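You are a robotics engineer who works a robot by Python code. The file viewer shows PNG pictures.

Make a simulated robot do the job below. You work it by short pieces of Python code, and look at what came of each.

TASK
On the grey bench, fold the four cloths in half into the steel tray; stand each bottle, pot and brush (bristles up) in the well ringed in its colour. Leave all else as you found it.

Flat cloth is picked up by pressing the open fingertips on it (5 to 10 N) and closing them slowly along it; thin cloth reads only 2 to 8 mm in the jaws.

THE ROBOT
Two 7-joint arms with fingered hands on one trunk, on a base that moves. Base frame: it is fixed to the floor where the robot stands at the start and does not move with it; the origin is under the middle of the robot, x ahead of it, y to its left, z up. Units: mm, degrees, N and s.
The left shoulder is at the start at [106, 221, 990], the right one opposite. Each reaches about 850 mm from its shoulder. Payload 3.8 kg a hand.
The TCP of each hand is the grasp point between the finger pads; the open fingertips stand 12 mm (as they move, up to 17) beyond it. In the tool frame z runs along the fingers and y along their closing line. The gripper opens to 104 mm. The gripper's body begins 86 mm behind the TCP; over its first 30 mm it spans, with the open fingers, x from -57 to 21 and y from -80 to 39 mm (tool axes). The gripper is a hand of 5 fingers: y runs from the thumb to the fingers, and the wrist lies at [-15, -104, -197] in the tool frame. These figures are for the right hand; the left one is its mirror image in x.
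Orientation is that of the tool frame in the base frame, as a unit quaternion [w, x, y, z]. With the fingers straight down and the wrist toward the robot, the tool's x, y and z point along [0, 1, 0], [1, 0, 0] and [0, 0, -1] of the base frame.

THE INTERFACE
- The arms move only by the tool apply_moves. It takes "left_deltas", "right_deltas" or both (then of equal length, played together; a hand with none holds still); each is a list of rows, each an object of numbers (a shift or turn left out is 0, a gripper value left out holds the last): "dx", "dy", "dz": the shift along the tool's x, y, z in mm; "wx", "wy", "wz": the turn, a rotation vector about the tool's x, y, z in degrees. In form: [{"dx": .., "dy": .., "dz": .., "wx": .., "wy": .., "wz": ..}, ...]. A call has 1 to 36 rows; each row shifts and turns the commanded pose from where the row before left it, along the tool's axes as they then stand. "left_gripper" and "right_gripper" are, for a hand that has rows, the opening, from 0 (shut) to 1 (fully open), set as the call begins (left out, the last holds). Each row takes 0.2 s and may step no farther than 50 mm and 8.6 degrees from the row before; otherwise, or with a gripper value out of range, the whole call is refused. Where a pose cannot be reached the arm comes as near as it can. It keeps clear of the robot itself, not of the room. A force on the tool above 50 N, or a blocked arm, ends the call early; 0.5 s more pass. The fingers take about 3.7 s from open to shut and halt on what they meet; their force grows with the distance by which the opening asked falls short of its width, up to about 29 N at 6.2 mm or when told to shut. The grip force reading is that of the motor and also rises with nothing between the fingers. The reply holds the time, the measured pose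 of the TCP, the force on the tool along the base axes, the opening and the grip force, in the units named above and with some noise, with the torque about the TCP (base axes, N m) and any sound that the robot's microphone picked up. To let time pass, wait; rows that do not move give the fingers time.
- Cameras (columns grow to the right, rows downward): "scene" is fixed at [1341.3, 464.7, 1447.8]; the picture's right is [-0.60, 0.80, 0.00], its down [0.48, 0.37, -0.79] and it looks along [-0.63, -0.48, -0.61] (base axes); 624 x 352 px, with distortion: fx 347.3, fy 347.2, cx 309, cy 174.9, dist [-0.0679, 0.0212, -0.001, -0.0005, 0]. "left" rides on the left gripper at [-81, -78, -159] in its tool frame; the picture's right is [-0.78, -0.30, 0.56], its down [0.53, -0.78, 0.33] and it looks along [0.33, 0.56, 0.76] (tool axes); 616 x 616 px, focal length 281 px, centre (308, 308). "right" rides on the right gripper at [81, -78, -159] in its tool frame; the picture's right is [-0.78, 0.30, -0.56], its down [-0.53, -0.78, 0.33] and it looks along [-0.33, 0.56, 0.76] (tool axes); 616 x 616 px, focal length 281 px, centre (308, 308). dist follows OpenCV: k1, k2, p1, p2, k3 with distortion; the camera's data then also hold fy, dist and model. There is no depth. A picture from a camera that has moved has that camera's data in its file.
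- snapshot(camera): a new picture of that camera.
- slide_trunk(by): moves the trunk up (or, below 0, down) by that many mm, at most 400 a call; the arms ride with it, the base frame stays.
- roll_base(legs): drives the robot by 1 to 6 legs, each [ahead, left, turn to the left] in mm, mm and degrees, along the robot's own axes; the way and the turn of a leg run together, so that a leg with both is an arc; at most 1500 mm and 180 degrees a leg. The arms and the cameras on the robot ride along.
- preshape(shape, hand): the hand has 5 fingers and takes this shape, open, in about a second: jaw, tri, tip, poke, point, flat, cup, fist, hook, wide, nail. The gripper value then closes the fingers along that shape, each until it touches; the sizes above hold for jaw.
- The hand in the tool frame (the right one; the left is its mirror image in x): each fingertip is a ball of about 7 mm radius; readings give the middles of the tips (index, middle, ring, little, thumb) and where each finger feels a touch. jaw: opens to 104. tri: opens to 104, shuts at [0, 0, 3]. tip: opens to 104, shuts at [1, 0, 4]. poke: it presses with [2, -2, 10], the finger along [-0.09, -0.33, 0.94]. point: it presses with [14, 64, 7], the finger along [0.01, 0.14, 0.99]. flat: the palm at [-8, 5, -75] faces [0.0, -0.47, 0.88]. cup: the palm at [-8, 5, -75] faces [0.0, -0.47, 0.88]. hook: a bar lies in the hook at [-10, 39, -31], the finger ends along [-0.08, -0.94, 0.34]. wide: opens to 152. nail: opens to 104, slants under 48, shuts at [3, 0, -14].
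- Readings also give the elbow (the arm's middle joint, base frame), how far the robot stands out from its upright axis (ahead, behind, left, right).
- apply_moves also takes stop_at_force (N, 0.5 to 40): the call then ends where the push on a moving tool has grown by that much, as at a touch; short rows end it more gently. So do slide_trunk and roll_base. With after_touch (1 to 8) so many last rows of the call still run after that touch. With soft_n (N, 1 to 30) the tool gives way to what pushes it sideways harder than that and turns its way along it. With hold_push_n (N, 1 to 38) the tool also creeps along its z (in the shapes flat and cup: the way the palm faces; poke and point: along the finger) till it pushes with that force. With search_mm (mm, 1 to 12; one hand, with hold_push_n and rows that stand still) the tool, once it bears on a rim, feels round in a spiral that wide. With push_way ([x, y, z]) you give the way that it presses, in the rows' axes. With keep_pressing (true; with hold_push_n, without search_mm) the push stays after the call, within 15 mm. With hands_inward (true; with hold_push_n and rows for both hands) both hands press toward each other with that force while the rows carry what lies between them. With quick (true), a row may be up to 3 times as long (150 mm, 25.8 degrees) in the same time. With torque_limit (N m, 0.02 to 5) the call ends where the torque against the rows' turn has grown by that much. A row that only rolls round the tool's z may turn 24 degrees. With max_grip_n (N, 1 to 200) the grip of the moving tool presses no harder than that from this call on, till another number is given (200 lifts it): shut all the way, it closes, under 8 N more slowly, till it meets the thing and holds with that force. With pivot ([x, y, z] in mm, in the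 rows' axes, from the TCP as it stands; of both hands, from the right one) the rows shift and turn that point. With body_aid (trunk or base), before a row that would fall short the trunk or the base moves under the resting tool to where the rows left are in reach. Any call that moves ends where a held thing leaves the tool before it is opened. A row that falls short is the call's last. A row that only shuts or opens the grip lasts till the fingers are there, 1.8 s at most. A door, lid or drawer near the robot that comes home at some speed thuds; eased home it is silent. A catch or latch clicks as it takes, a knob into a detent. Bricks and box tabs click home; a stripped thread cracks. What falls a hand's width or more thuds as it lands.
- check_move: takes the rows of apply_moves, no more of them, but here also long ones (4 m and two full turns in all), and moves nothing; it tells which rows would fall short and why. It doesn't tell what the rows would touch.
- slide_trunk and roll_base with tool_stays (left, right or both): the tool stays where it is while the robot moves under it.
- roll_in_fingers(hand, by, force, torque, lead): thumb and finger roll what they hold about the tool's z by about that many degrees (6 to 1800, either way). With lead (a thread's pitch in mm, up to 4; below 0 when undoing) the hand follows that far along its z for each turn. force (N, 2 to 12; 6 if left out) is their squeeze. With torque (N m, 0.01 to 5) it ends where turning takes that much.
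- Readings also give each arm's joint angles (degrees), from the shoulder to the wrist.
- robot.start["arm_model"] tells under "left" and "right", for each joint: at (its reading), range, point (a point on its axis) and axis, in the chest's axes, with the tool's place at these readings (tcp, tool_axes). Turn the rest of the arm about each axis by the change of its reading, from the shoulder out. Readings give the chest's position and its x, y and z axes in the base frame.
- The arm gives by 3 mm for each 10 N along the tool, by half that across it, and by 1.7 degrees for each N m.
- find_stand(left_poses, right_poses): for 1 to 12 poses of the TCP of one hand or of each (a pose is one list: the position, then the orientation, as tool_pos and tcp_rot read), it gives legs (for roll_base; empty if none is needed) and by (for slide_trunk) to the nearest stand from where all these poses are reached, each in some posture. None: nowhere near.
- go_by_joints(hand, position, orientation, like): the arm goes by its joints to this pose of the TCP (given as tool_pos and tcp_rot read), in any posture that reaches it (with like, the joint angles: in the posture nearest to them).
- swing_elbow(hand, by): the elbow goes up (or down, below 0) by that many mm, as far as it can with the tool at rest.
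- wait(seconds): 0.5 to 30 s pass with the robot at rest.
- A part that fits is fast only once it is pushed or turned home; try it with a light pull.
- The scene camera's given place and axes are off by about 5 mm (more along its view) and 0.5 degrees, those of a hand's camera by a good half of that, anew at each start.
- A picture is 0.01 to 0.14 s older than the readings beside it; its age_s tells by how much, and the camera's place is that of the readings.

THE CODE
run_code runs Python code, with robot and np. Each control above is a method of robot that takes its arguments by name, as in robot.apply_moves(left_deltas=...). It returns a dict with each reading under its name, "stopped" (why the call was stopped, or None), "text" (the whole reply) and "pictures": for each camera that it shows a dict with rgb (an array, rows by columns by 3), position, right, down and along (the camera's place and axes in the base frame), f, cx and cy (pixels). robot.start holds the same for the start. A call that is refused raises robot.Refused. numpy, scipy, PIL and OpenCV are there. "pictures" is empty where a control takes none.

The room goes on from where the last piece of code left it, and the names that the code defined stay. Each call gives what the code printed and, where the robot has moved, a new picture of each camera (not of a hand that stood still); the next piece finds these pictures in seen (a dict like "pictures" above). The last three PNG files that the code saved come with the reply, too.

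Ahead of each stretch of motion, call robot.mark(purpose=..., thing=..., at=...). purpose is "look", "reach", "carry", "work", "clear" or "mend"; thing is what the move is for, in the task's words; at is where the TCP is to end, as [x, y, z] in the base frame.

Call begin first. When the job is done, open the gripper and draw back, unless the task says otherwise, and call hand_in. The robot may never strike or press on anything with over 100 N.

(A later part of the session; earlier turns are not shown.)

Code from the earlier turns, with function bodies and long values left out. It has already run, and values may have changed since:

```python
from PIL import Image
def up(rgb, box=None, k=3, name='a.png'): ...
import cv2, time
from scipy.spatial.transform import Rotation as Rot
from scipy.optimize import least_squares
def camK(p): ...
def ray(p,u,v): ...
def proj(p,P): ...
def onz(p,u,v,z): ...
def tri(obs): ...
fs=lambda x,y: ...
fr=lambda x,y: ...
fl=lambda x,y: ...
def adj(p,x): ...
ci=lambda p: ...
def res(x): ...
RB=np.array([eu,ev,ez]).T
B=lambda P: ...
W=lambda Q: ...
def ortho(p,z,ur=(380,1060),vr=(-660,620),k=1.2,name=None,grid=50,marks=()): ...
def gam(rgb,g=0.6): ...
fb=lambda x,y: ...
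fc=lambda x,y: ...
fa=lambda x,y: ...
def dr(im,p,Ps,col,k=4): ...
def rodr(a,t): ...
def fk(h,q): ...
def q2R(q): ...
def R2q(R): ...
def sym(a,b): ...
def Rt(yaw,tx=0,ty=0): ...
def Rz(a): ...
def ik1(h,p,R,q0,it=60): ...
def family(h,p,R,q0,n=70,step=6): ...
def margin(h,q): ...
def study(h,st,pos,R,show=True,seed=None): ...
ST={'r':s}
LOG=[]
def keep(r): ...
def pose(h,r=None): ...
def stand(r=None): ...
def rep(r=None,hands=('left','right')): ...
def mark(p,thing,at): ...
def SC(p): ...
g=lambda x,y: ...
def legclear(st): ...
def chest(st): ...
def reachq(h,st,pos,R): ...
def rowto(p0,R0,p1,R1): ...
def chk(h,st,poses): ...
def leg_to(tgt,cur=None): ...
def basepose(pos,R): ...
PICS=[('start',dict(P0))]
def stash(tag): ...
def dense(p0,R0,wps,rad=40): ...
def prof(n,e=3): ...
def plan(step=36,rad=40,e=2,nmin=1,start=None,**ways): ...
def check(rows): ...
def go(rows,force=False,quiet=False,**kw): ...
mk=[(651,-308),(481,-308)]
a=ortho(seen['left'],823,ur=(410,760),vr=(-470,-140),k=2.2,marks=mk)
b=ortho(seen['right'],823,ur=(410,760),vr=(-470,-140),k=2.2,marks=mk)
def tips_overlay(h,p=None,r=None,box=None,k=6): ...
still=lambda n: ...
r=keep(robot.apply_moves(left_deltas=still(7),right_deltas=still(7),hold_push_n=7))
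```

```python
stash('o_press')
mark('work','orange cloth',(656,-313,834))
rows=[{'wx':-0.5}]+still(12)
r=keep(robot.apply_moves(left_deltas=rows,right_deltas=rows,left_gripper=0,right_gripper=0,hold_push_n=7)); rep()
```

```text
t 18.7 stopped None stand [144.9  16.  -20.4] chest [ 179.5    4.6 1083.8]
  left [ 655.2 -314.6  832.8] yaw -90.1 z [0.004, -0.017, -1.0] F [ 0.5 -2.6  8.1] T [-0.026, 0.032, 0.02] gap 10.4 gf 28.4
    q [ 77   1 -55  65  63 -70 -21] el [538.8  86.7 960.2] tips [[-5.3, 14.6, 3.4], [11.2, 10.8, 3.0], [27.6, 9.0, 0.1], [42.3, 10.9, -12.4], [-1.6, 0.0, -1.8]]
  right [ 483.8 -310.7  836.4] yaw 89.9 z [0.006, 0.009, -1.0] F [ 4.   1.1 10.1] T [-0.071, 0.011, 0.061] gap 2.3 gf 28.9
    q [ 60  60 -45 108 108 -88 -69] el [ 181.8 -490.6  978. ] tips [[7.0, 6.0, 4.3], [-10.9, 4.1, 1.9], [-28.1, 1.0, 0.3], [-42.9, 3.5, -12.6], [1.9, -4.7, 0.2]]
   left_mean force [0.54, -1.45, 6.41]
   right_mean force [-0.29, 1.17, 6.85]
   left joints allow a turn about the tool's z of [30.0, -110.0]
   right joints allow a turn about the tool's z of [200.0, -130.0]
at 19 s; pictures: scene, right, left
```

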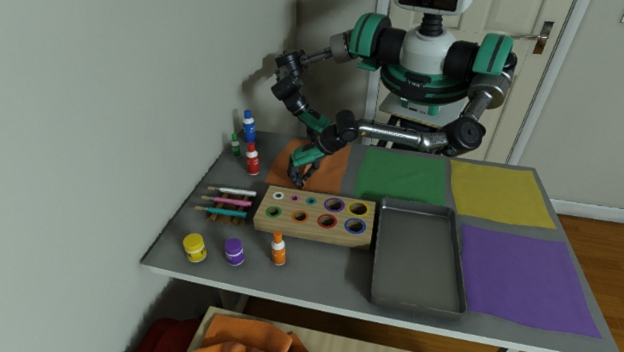

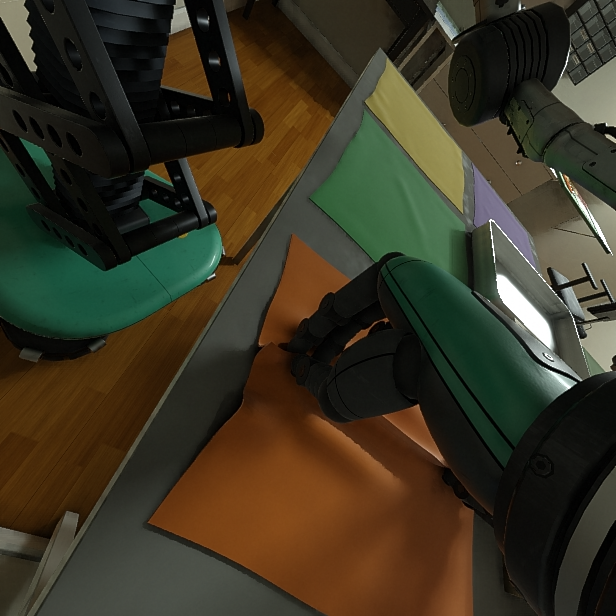

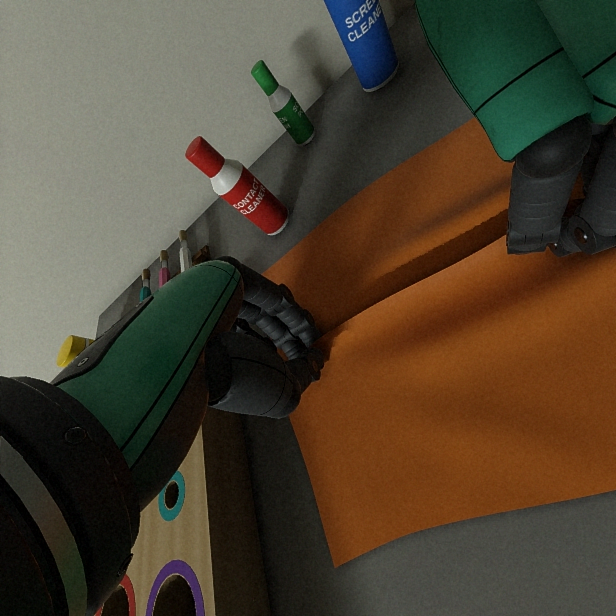

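```python
stash('o_pinch')
print(ST['r']['text'])
a=ortho(seen['left'],823,ur=(410,760),vr=(-470,-140),k=2.2,marks=mk)
b=ortho(seen['right'],825,ur=(410,760),vr=(-470,-140),k=2.2,marks=mk)
Image.fromarray(gam(np.hstack([a,b]),0.7)).save('a.png')
Image.fromarray(np.hstack([tips_overlay('left',box=(250,280,400,430),k=5),tips_overlay('right',box=(220,280,370,430),k=5)])).save('b.png')
up(gam(seen['scene']['rgb']),(250,110,380,210),9,'c.png')
```

```text
clock: 18.7
left_tool_pos: [726.6, -18.4, 832.8]
left_tcp_rot: [0.008, 0.978, 0.209, 0.004]
left_ft_force: [1.5, -2.2, 8.1]
left_mean force: [0.54, -1.45, 6.41]
left_torque: [-0.01, -0.04, -0.02]
left_finger_gap: 10.4
left_finger_force: 28.4
left_shape: jaw
left_fingertips: [[-5.3, 14.6, 3.4], [11.2, 10.8, 3.0], [27.6, 9.0, 0.1], [42.3, 10.9, -12.4], [-1.6, 0.0, -1.8]]
left_joint angles: [76.6, 0.9, -55.3, 64.6, 63.1, -69.5, -20.9]
left_elbow: [455.9, 299.9, 960.2]
right_tool_pos: [568.7, -85.1, 836.4]
right_tcp_rot: [0.002, -0.209, 0.978, 0.005]
right_ft_force: [3.2, 2.6, 10.1]
right_mean force: [-0.29, 1.17, 6.85]
right_torque: [0.06, 0.04, -0.06]
right_finger_gap: 2.3
right_finger_force: 28.9
right_shape: jaw
right_fingertips: [[7.0, 6.0, 4.3], [-10.9, 4.1, 1.9], [-28.1, 1.0, 0.3], [-42.9, 3.5, -12.6], [1.9, -4.7, 0.2]]
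right_joint angles: [59.8, 60.1, -45.2, 108.2, 107.8, -87.8, -69.1]
right_elbow: [366.9, -373.0, 978.0]
left joints allow a turn about the tool's z of: [30.0, -110.0]
right joints allow a turn about the tool's z of: [200.0, -130.0]
trunk travel left (down, up): [-160.0, 296.0]
robot x, y, heading: [125.6, 74.0, 3.8]
stands out: [660.0, 330.0, 320.0, 540.0]
chest position: [161.8, 77.8, 1083.8]
chest axes: [[0.9719, 0.0675, -0.2255], [-0.0693, 0.9976, -0.0003], [0.2249, 0.016, 0.9742]]
at 19 s; pictures: a.png, b.png, c.png
```

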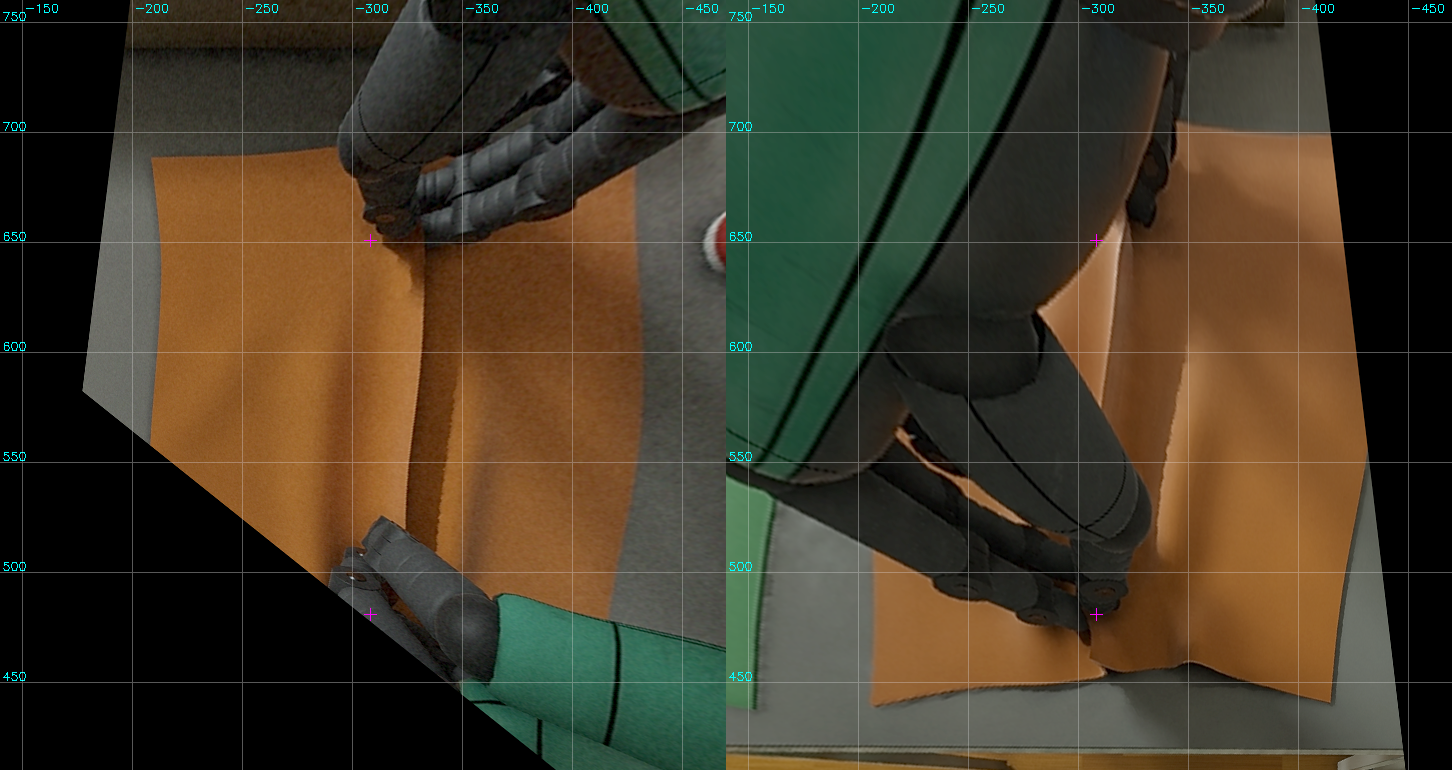

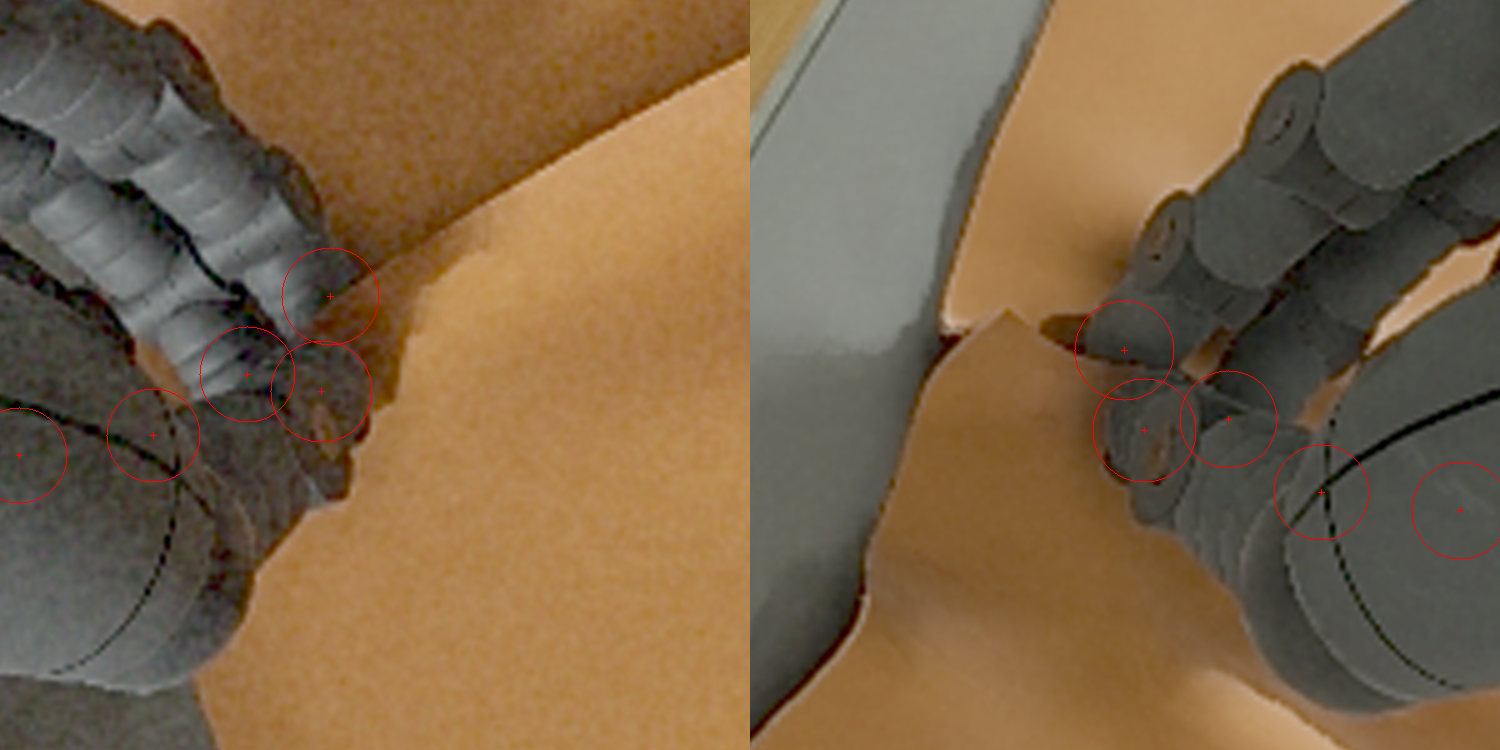

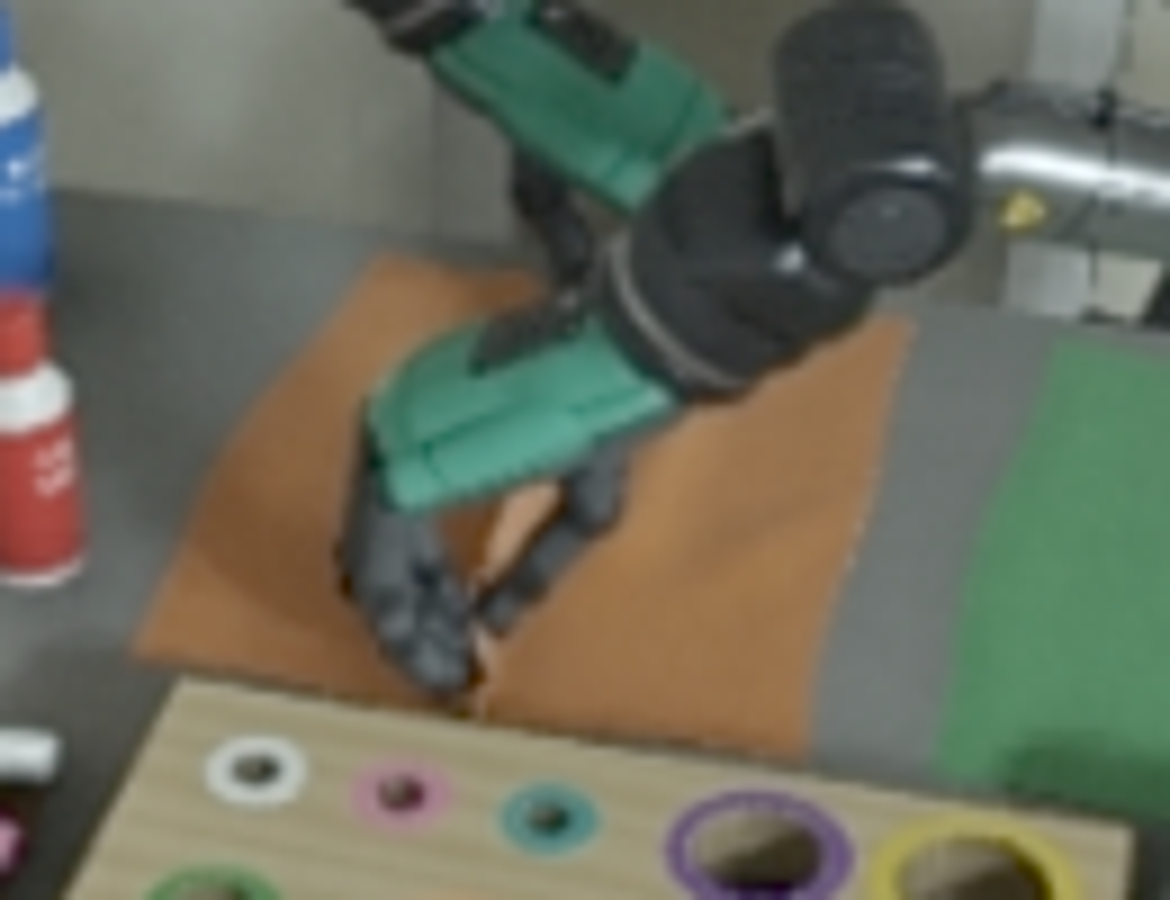

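```python
mark('carry','orange cloth',(656,-313,985))
pl,Rl=pose('left'); pr,Rr2=pose('right')
go(plan(step=14,left=[((656,-313,876),Rt(-90))],right=[((483,-311,879),Rt(90))]))
up(gam(robot.snapshot(camera='scene')['pictures']['scene']['rgb']),(250,110,380,210),9,'c.png')
```

```text
t 20.8 stopped None stand [144.8  16.1 -20.4] chest [ 180.3    3.8 1083.7]
  left [ 655.9 -312.5  871.4] yaw -90.2 z [-0.004, 0.011, -1.0] F [-2.8 -0.3  0.1] T [0.052, -0.042, 0.04] gap 4.9 gf 29.1
    q [ 81   0 -54  64  64 -75 -19] el [544.4  79.7 980.1] tips [[-5.9, 13.6, 4.8], [10.9, 8.6, 4.9], [26.9, 5.8, -0.8], [43.0, 6.5, -11.3], [-2.5, 0.0, -1.2]]
  right [ 483.  -311.7  875.1] yaw 90.1 z [-0.001, -0.004, -1.0] F [ 4.2 -0.6  6.5] T [-0.06, -0.061, -0.05] gap 0.0 gf 28.4
    q [ 64  60 -43 109 110 -92 -65] el [ 190.1 -492.2  987. ] tips [[7.3, 3.6, 5.1], [-6.5, 2.7, 5.3], [-27.1, -1.8, -0.1], [-42.0, 1.4, -11.7], [0.8, -2.7, 0.8]]
   left joints allow a turn about the tool's z of [30.0, -110.0]
   right joints allow a turn about the tool's z of [210.0, -130.0]
at 21 s; pictures: scene, right, left, c.png
```

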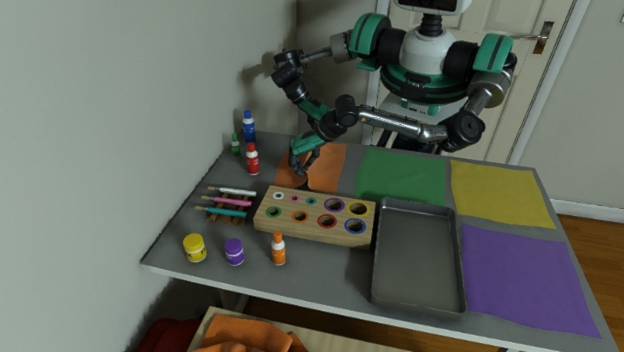

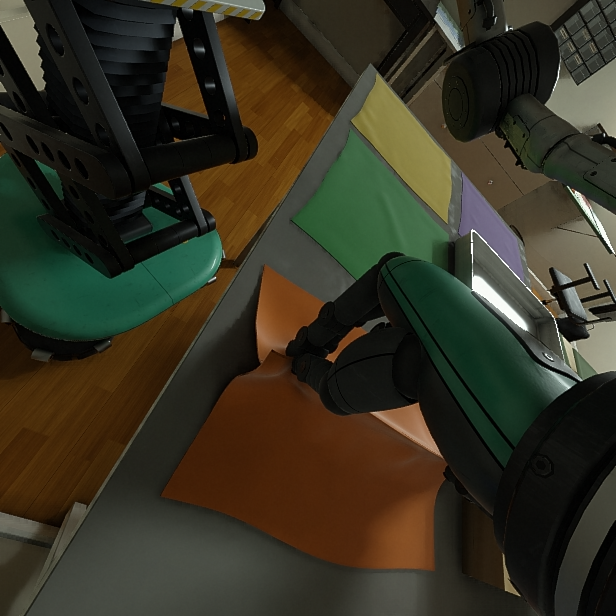

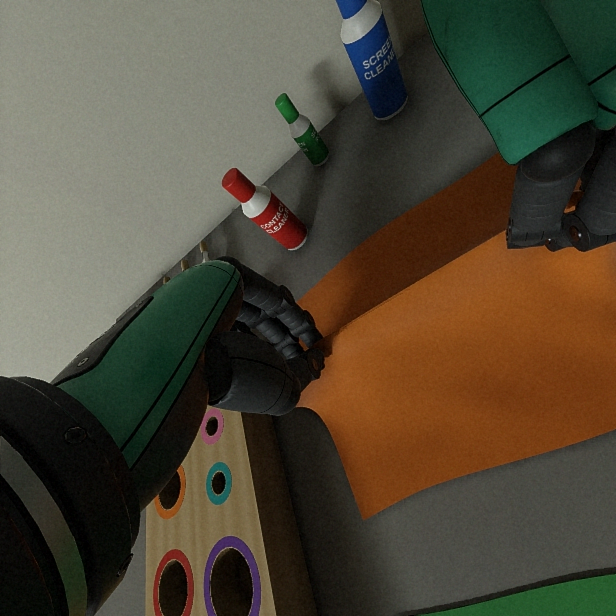

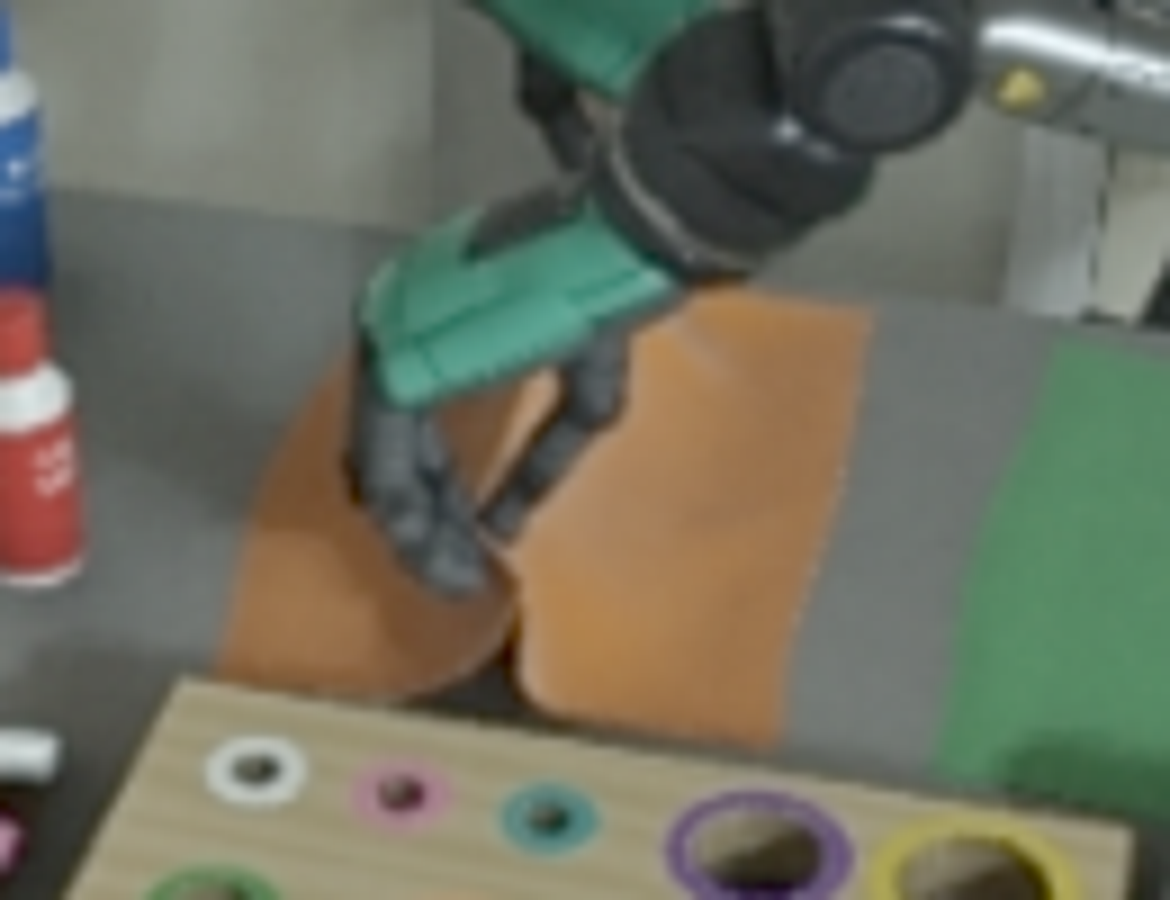

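```python
go(plan(step=22,left=[((654,-312.5,900),Rt(-90)),((654,-312.5,1000),Rt(-90))],right=[((484.5,-311.5,903),Rt(90)),((484.5,-311.5,1003),Rt(90))]))
stash('o_up')
up(gam(robot.snapshot(camera='scene')['pictures']['scene']['rgb']),(250,70,380,200),8,'c.png')
ph=dict(PICS)['o_hover']['right']
up(gam(ph['rgb'],0.45),(0,0,330,380),3.5,'a.png')
```

```text
t 25.2 stopped None stand [144.8  16.1 -20.4] chest [ 180.3    4.  1083.7]
  left [ 655.6 -311.8  998.6] yaw -89.7 z [-0.005, -0.003, -1.0] F [-0.4 -0.2  0.3] T [0.055, 0.025, -0.01] gap 4.9 gf 29.1
    q [ 96  -2 -52  60  72 -82 -15] el [ 555.9   68.1 1055. ] tips [[-4.2, 14.3, 4.4], [10.9, 8.6, 4.9], [27.4, 4.7, 0.2], [43.0, 6.5, -11.3], [-2.5, 0.0, -1.2]]
  right [ 484.  -312.  1002.1] yaw 90.2 z [-0.005, -0.003, -1.0] F [ 0.3 -0.  -0.2] T [-0.016, 0.036, -0.03] gap 0.0 gf 28.8
    q [  80   54  -40  104  118 -105  -53] el [ 232.5 -490.3 1022.1] tips [[7.2, 4.4, 4.7], [-9.7, 4.5, 5.1], [-26.6, -4.4, -1.9], [-42.0, 1.4, -11.7], [0.1, -2.0, 0.4]]
   left joints allow a turn about the tool's z of [30.0, -110.0]
   right joints allow a turn about the tool's z of [240.0, -110.0]
at 25 s; pictures: scene, right, left, c.png, a.png
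```

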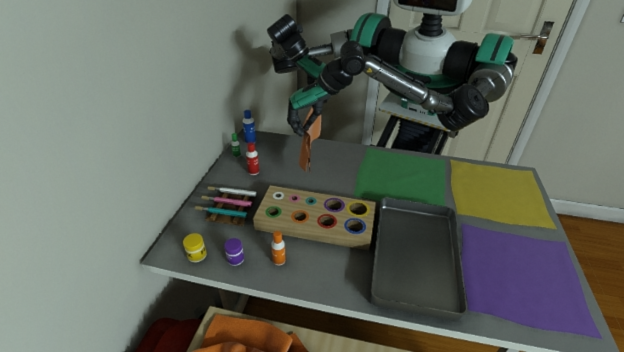

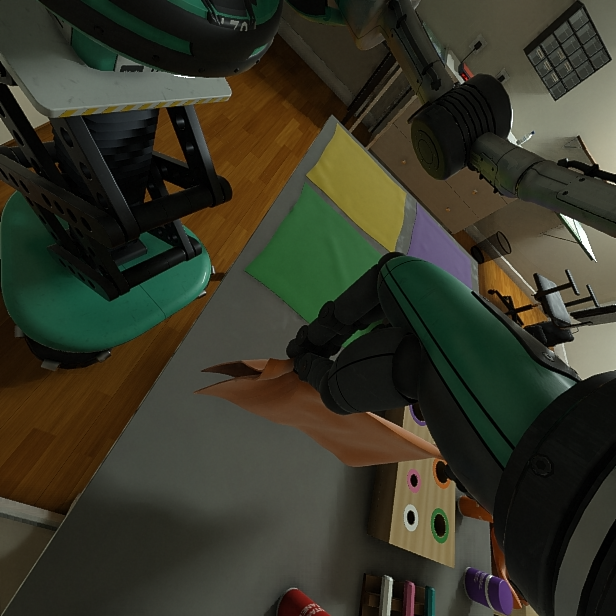

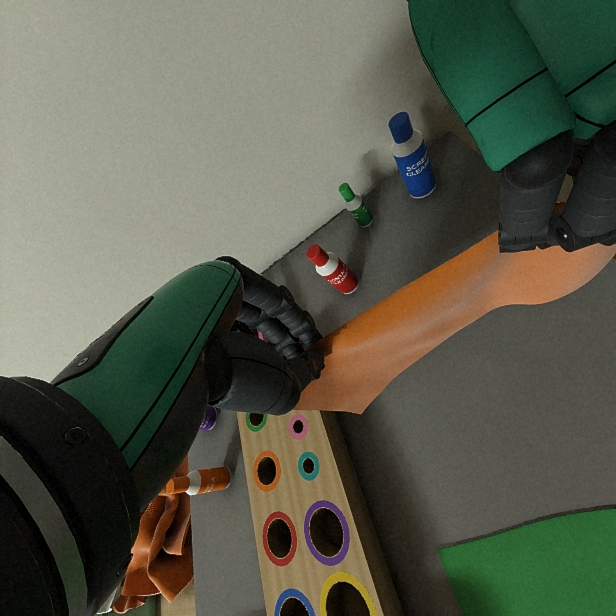

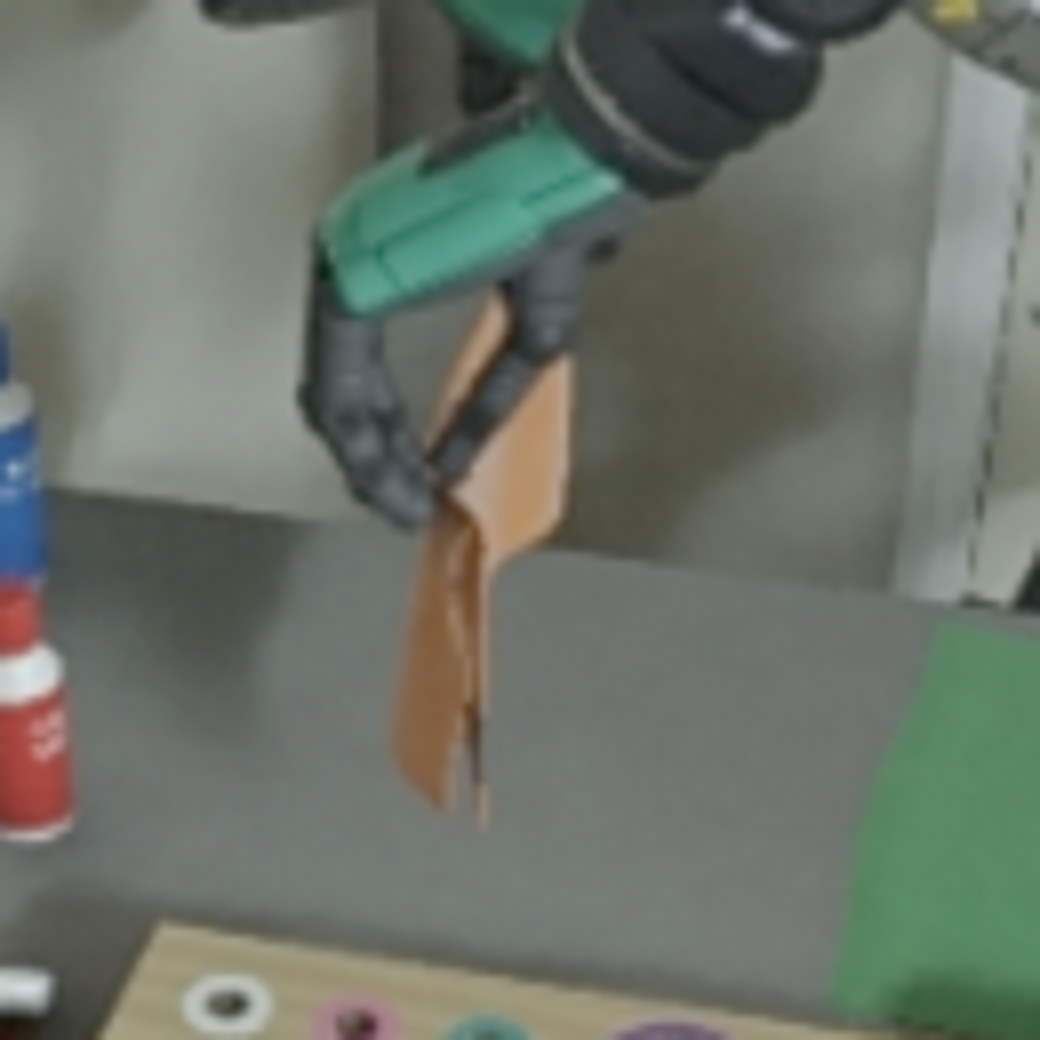

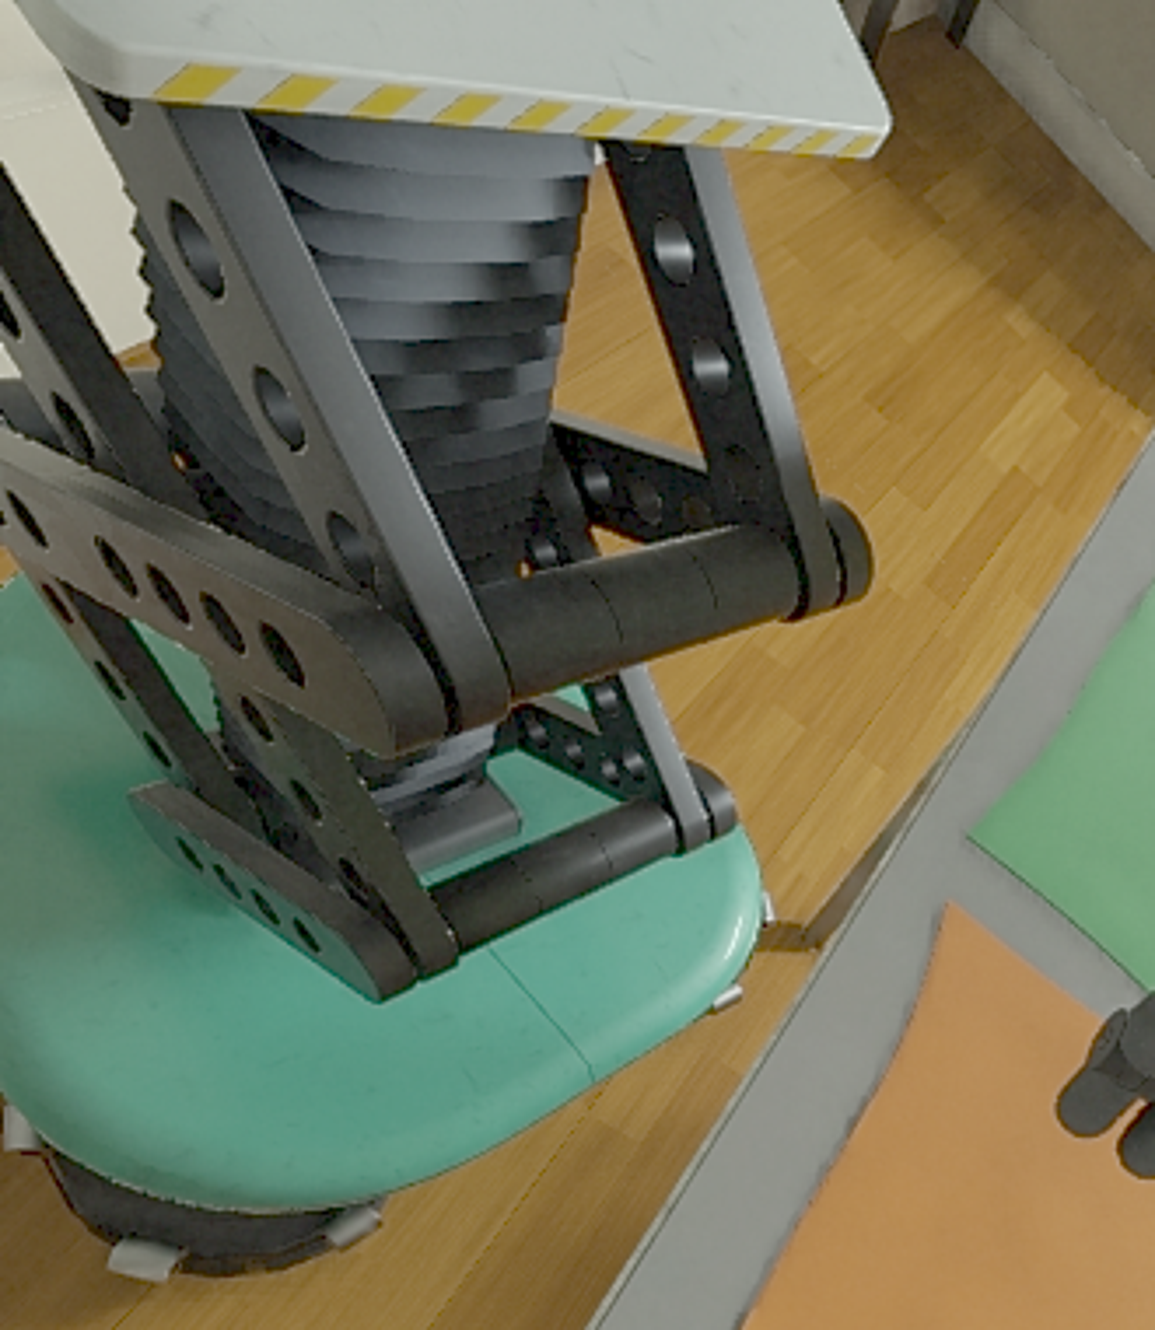

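```python
stn=stand()
def robpt(x,y,z,st=stn): return W(np.array([st[0],st[1],0])+Rz(st[2])@[x,y,z])
def sym2(p,a,b,x0=(50,100,800)):
    f=lambda x:np.r_[proj(p,robpt(x[0],-x[1],x[2]))[0]-a,proj(p,robpt(x[0],x[1],x[2]))[0]-b]
    r=least_squares(f,x0); return r.x,r.fun
k=lambda x,y:np.array([x/3.5-.5,y/3.5-.5])
print('plate top',sym2(ph,k(115,52),k(890,130)))
print('knee front',sym2(ph,k(395,745),k(868,590)), sym2(ph,k(512,680),k(808,585)))
print('link top',sym2(ph,k(243,112),k(690,148)))
print('bumpers',sym2(ph,k(355,1228),k(728,997),(200,180,100)))
pr_=seen['right']; pl_=seen['left']; ps_=SC(seen['scene'])
fsc=lambda x,y:(ps_,250+x/8-.5,70+y/8-.5)
for nm,ob in {'far left-layer corner':[fsc(485,830),(pl_,362,414)],'far right-layer corner':[fsc(447,808),(pr_,440,458)]}.items():
    X,e=tri(ob); print(nm,B(X),e)
def onv(p,x,y,v):
    C,r=ray(p,x,y); C=B(C); r=B(r); return C+r*(v-C[1])/r[1]
print(onv(pr_,195,392,-318),onv(pr_,202,370,-305),onv(pr_,352,466,-325))
```

```text
plate top (array([ 81. , 134.7, 845.5]), array([ 0. , -0.2, -0. ,  0.4]))
knee front (array([169.7, 127.6, 688.8]), array([ 0. ,  0.1, -0.1, -0.2])) (array([166.6,  80. , 702.4]), array([-0.1, -0.4,  0.1,  0.5]))
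link top (array([ 38.7,  82.7, 801. ]), array([-0. ,  0.3,  0. , -0.4]))
bumpers (array([219. , 177.6, 173.5]), array([ 0.2,  0.3, -0.3, -0.4]))
far left-layer corner [ 684.3 -290.3  877. ] [2.0, 2.0]
far right-layer corner [ 741.1 -290.5  927.1] [2.4, 2.4]
[ 466.9 -318.   776.3] [ 452.5 -305.   834. ] [ 698.7 -325.   823.3]
at 25 s; pictures: none, as the robot has not moved
```

```python
print([B(onz(pr_,*q,880)) for q in ((195,392),(202,370),(352,466))])
stT=(305,-50,-5)
print(legclear(np.array(stT)))
for v,z in ((-85,990),(52,858)):
    study('left',stT+(70,),(946,v,z),Rt(-90)); study('right',stT+(70,),(776,v,z),Rt(90))
mark('carry','orange cloth',(946,52,858))
t0=ST['r']['clock']
keep(robot.roll_base(legs=[leg_to(stT)])); rep()
```

```text
[array([ 450.1, -337.3,  880. ]), array([ 445.8, -316.9,  880. ]), array([ 649.4, -335.8,  880. ])]
[ 58. 171. 216.]
left (946, -85, 990) m38 [115  16 -89  48 125 -77 -53] el [ 687.  192. 1127.] range [ 670.  173. 1187.] [ 667.   44. 1042.]
right (776, -85, 990) m45 [113  36 -83  98 119 -70 -33] el [ 597. -446. 1116.] range [ 550. -402. 1258.] [ 620. -318.  937.]
left (946, 52, 858) m43 [101  37 -87  63 120 -72 -65] el [ 663.  295. 1058.] range [ 665.  267. 1146.] [657. 133. 931.]
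right (776, 52, 858) m38 [100  15 -89  89 102 -56 -25] el [ 646. -348. 1054.] range [ 624. -295. 1202.] [ 546. -169.  869.]
t 27.9 stopped None stand [305.9 -48.2  -4.6] chest [ 344.   -51.3 1083.6]
  left [ 886.4 -227.6  998.9] yaw -74.1 z [-0.002, -0.004, -1.0] F [ 0.1 -0.3  0.4] T [0.086, 0.007, 0.02] gap 4.9 gf 29.0
    q [ 96  -2 -52  60  72 -82 -15] el [ 687.4  112.1 1054.8] tips [[-4.2, 14.3, 4.4], [10.9, 8.6, 4.9], [27.4, 4.7, 0.2], [43.0, 6.5, -11.3], [-2.5, 0.0, -1.2]]
  right [ 721.6 -273.5 1001.3] yaw 105.7 z [-0.004, -0.004, -1.0] F [ 0.2  0.1 -0.3] T [-0.01, 0.044, 0.02] gap 0.0 gf 29.2
    q [  80   54  -40  104  118 -105  -53] el [ 527.  -513.1 1022. ] tips [[6.9, 3.9, 4.7], [-9.7, 4.5, 5.1], [-26.6, -4.4, -1.9], [-42.0, 1.4, -11.7], [0.2, -1.9, -0.4]]
at 28 s; pictures: scene, right, left
```

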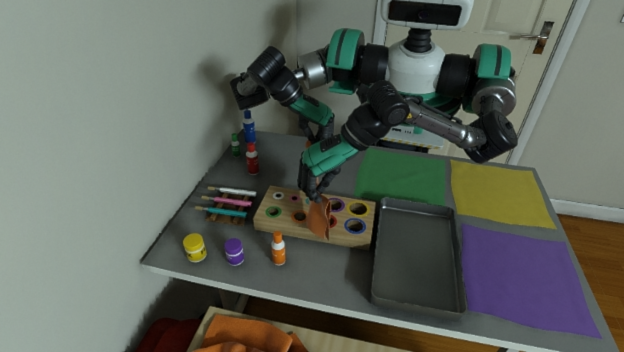

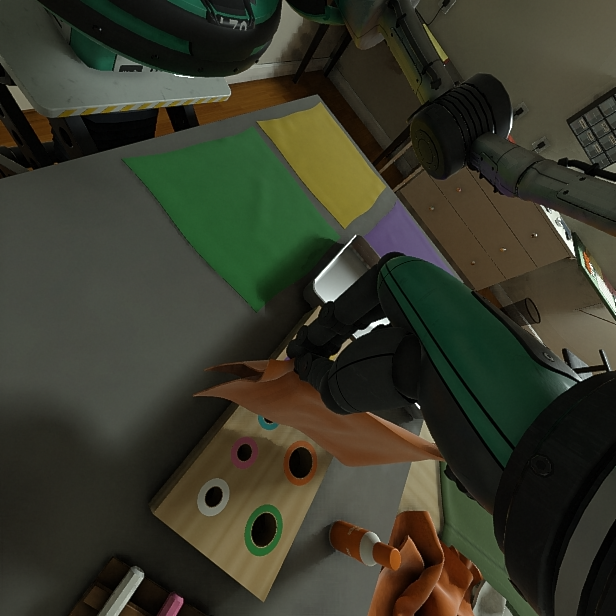

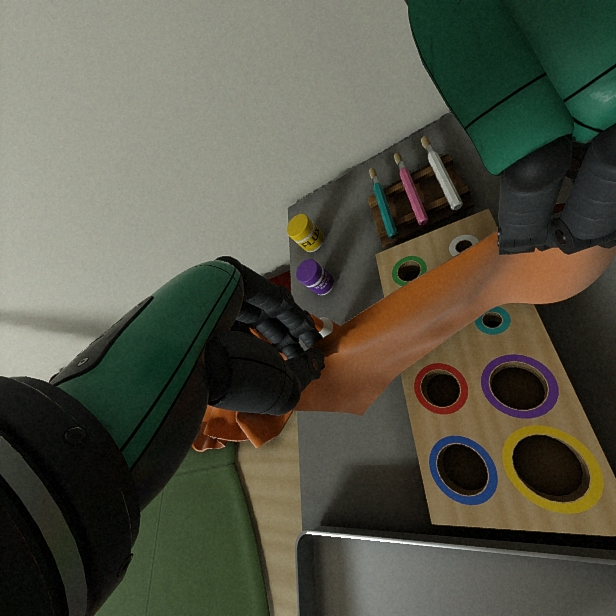

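```python
stash('o_rolled')
def chest_now(r=None):
    r=r or ST['r']; Rn=np.array(r['chest axes']).T; U,_,Vt=np.linalg.svd(Rn); return B(r['chest position']),RB.T@(U@Vt)
def predict(h,rows,r=None,every=3):
    r=r or ST['r']; C,RC=chest_now(r); q=np.array(r[h+'_joint angles'],float); p,R=pose(h,r); out=[]
    for i,w in enumerate(rows):
        p=p+R@[w.get('dx',0),w.get('dy',0),w.get('dz',0)]; R=R@Rot.from_rotvec(np.radians([w.get('wx',0),w.get('wy',0),w.get('wz',0)])).as_matrix()
        q,ok=ik1(h,RC.T@(p-C),RC.T@R,q); P=fk(h,q)[2]; out.append((p,q,C+RC@P[3],C+RC@P[5]))
        if every and (i%every==0 or i==len(rows)-1): print(h,i,p,np.round(q).astype(int),'el',np.round(C+RC@P[3]),'wr',np.round(C+RC@P[5]))
    return out
rp=[l for l in LOG if abs(l['clock']-20.8)<0.06][0]
_=predict('right',[{'dz':-12.7}]*10,rp,every=10); _=predict('left',[{'dz':-12.7}]*10,rp,every=10)
def pair(uc,vc,z,yaw=0,H=85.3,dzr=2.5,tilt=0):
    d=Rz(yaw)@[H,0,0]; T=Rz(yaw)@rodr([1.,0,0],np.radians(tilt))
    return (np.array([uc,vc,z])+d,T@Rt(-90)),(np.array([uc,vc,z+dzr])-d,T@Rt(90))
def plan2(ws,**kw):
    ps=[pair(*w[:3],**(w[3] if len(w)>3 else {})) for w in ws]
    return plan(left=[p[0] for p in ps],right=[p[1] for p in ps],**kw)
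rows=plan2([(860,-100,998),(860,-66,985)],step=24)
_=predict('right',rows['right_deltas']); print(check(rows))
a=ortho(seen['left'],857,ur=(690,1050),vr=(-420,110),k=2.2); Image.fromarray(gam(a,0.7)).save('a.png')
```

```text
right 0 [ 483.  -311.6  887.8] [ 65  59 -43 109 111 -94 -64] el [ 193. -493.  990.] wr [ 498. -415. 1085.]
right 9 [ 483.1 -311.2 1002.1] [  80   54  -39  104  118 -105  -53] el [ 232. -491. 1022.] wr [ 499. -415. 1200.]
left 0 [ 656.  -312.7  884.1] [ 82   0 -53  64  65 -76 -19] el [546.  78. 986.] wr [ 672. -211. 1082.]
left 9 [ 656.4 -313.9  998.4] [ 95  -4 -48  58  69 -84 -17] el [ 550.   57. 1052.] wr [ 673. -212. 1197.]
right 0 [ 723.7 -266.6 1001.3] [  80   53  -40  104  118 -104  -52] el [ 531. -511. 1022.] wr [ 766. -363. 1199.]
right 3 [ 740.7 -211.  1001. ] [ 83  46 -44 104 112 -99 -43] el [ 560. -487. 1020.] wr [ 774. -311. 1198.]
right 6 [ 759.8 -148.5 1000.7] [ 86  38 -48 102 106 -93 -34] el [ 591. -454. 1023.] wr [ 783. -251. 1198.]
right 9 [774.6 -86.4 995.2] [ 89  29 -53  99  99 -88 -27] el [ 617. -417. 1027.] wr [ 790. -191. 1192.]
right 11 [774.7 -66.  987.5] [ 89  27 -54  98  97 -87 -25] el [ 623. -405. 1025.] wr [ 790. -170. 1185.]
every row is in reach
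at 30 s; pictures: scene, a.png
```

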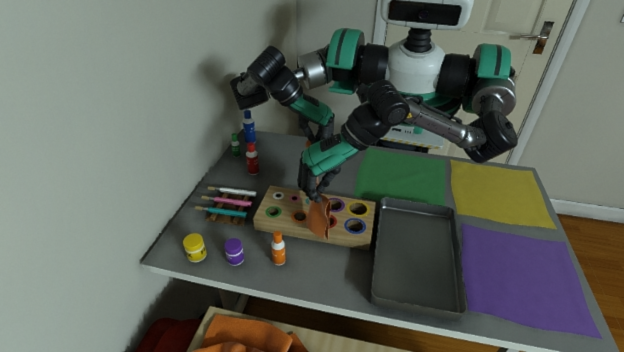

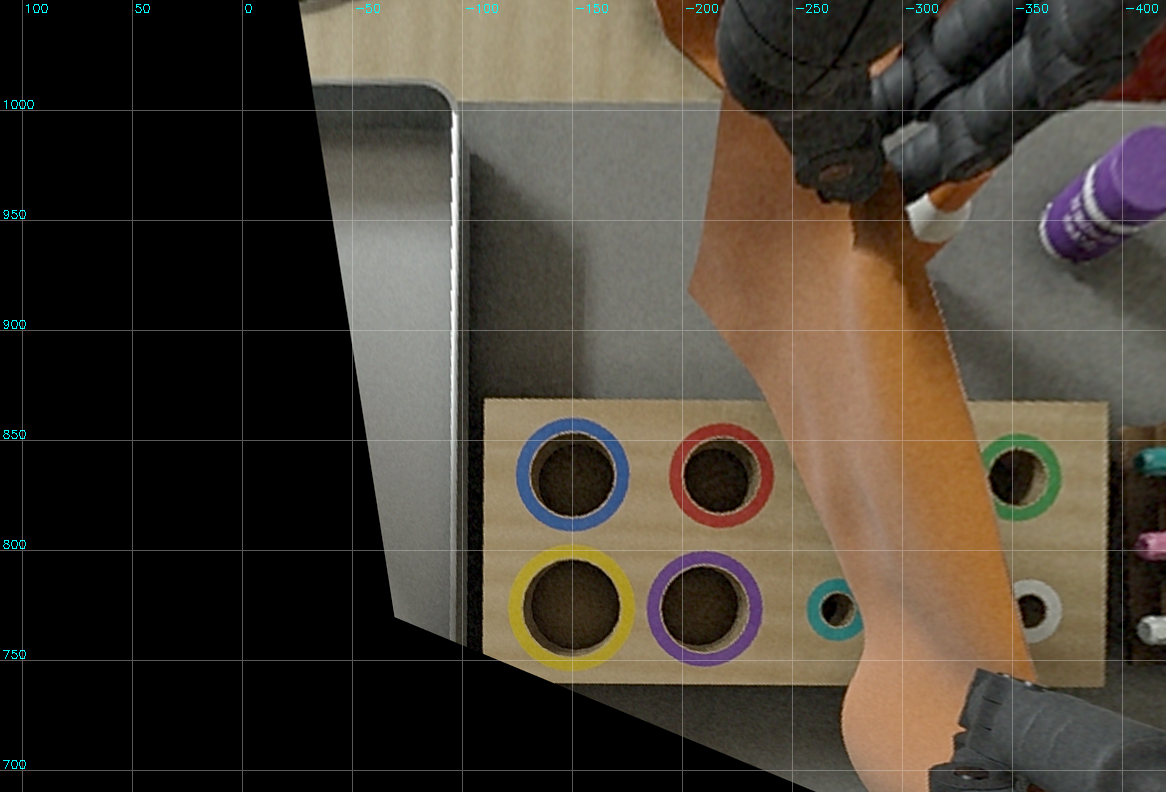

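```python
rows=plan2([(860,-105,998),(860,-62,990),(860,-58,962)],step=24,rad=25)
go(rows)
stash('o_over')
sc=robot.snapshot(camera='scene')['pictures']['scene']
up(gam(sc['rgb']),(340,150,490,320),7,'c.png')
```

```text
t 35.4 stopped None stand [305.7 -48.2  -4.6] chest [ 343.   -51.3 1084.3]
  left [944.6 -57.8 962.2] yaw -90.0 z [-0.004, -0.001, -1.0] F [ 0.  -0.2  0.4] T [0.076, 0.001, -0.0] gap 4.9 gf 28.6
    q [ 91  13 -43  54  82 -93 -50] el [ 689.6  187.8 1035.9] tips [[-4.2, 14.3, 4.4], [10.9, 8.6, 4.9], [27.4, 4.7, 0.2], [43.0, 6.5, -11.3], [-2.5, 0.0, -1.2]]
  right [774.2 -57.3 964.9] yaw 90.3 z [0.002, 0.002, -1.0] F [ 0.   0.3 -0.4] T [0.032, 0.026, -0.06] gap 0.0 gf 28.6
    q [ 86  26 -55  99  95 -85 -26] el [ 621.  -401.7 1012.1] tips [[6.7, 5.3, 5.4], [-9.7, 4.5, 5.1], [-26.6, -4.4, -1.9], [-42.0, 1.4, -11.7], [0.2, -1.9, -0.4]]
   left joints allow a turn about the tool's z of [20.0, -170.0]
   right joints allow a turn about the tool's z of [220.0, -130.0]
at 36 s; pictures: scene, right, left, c.png
```

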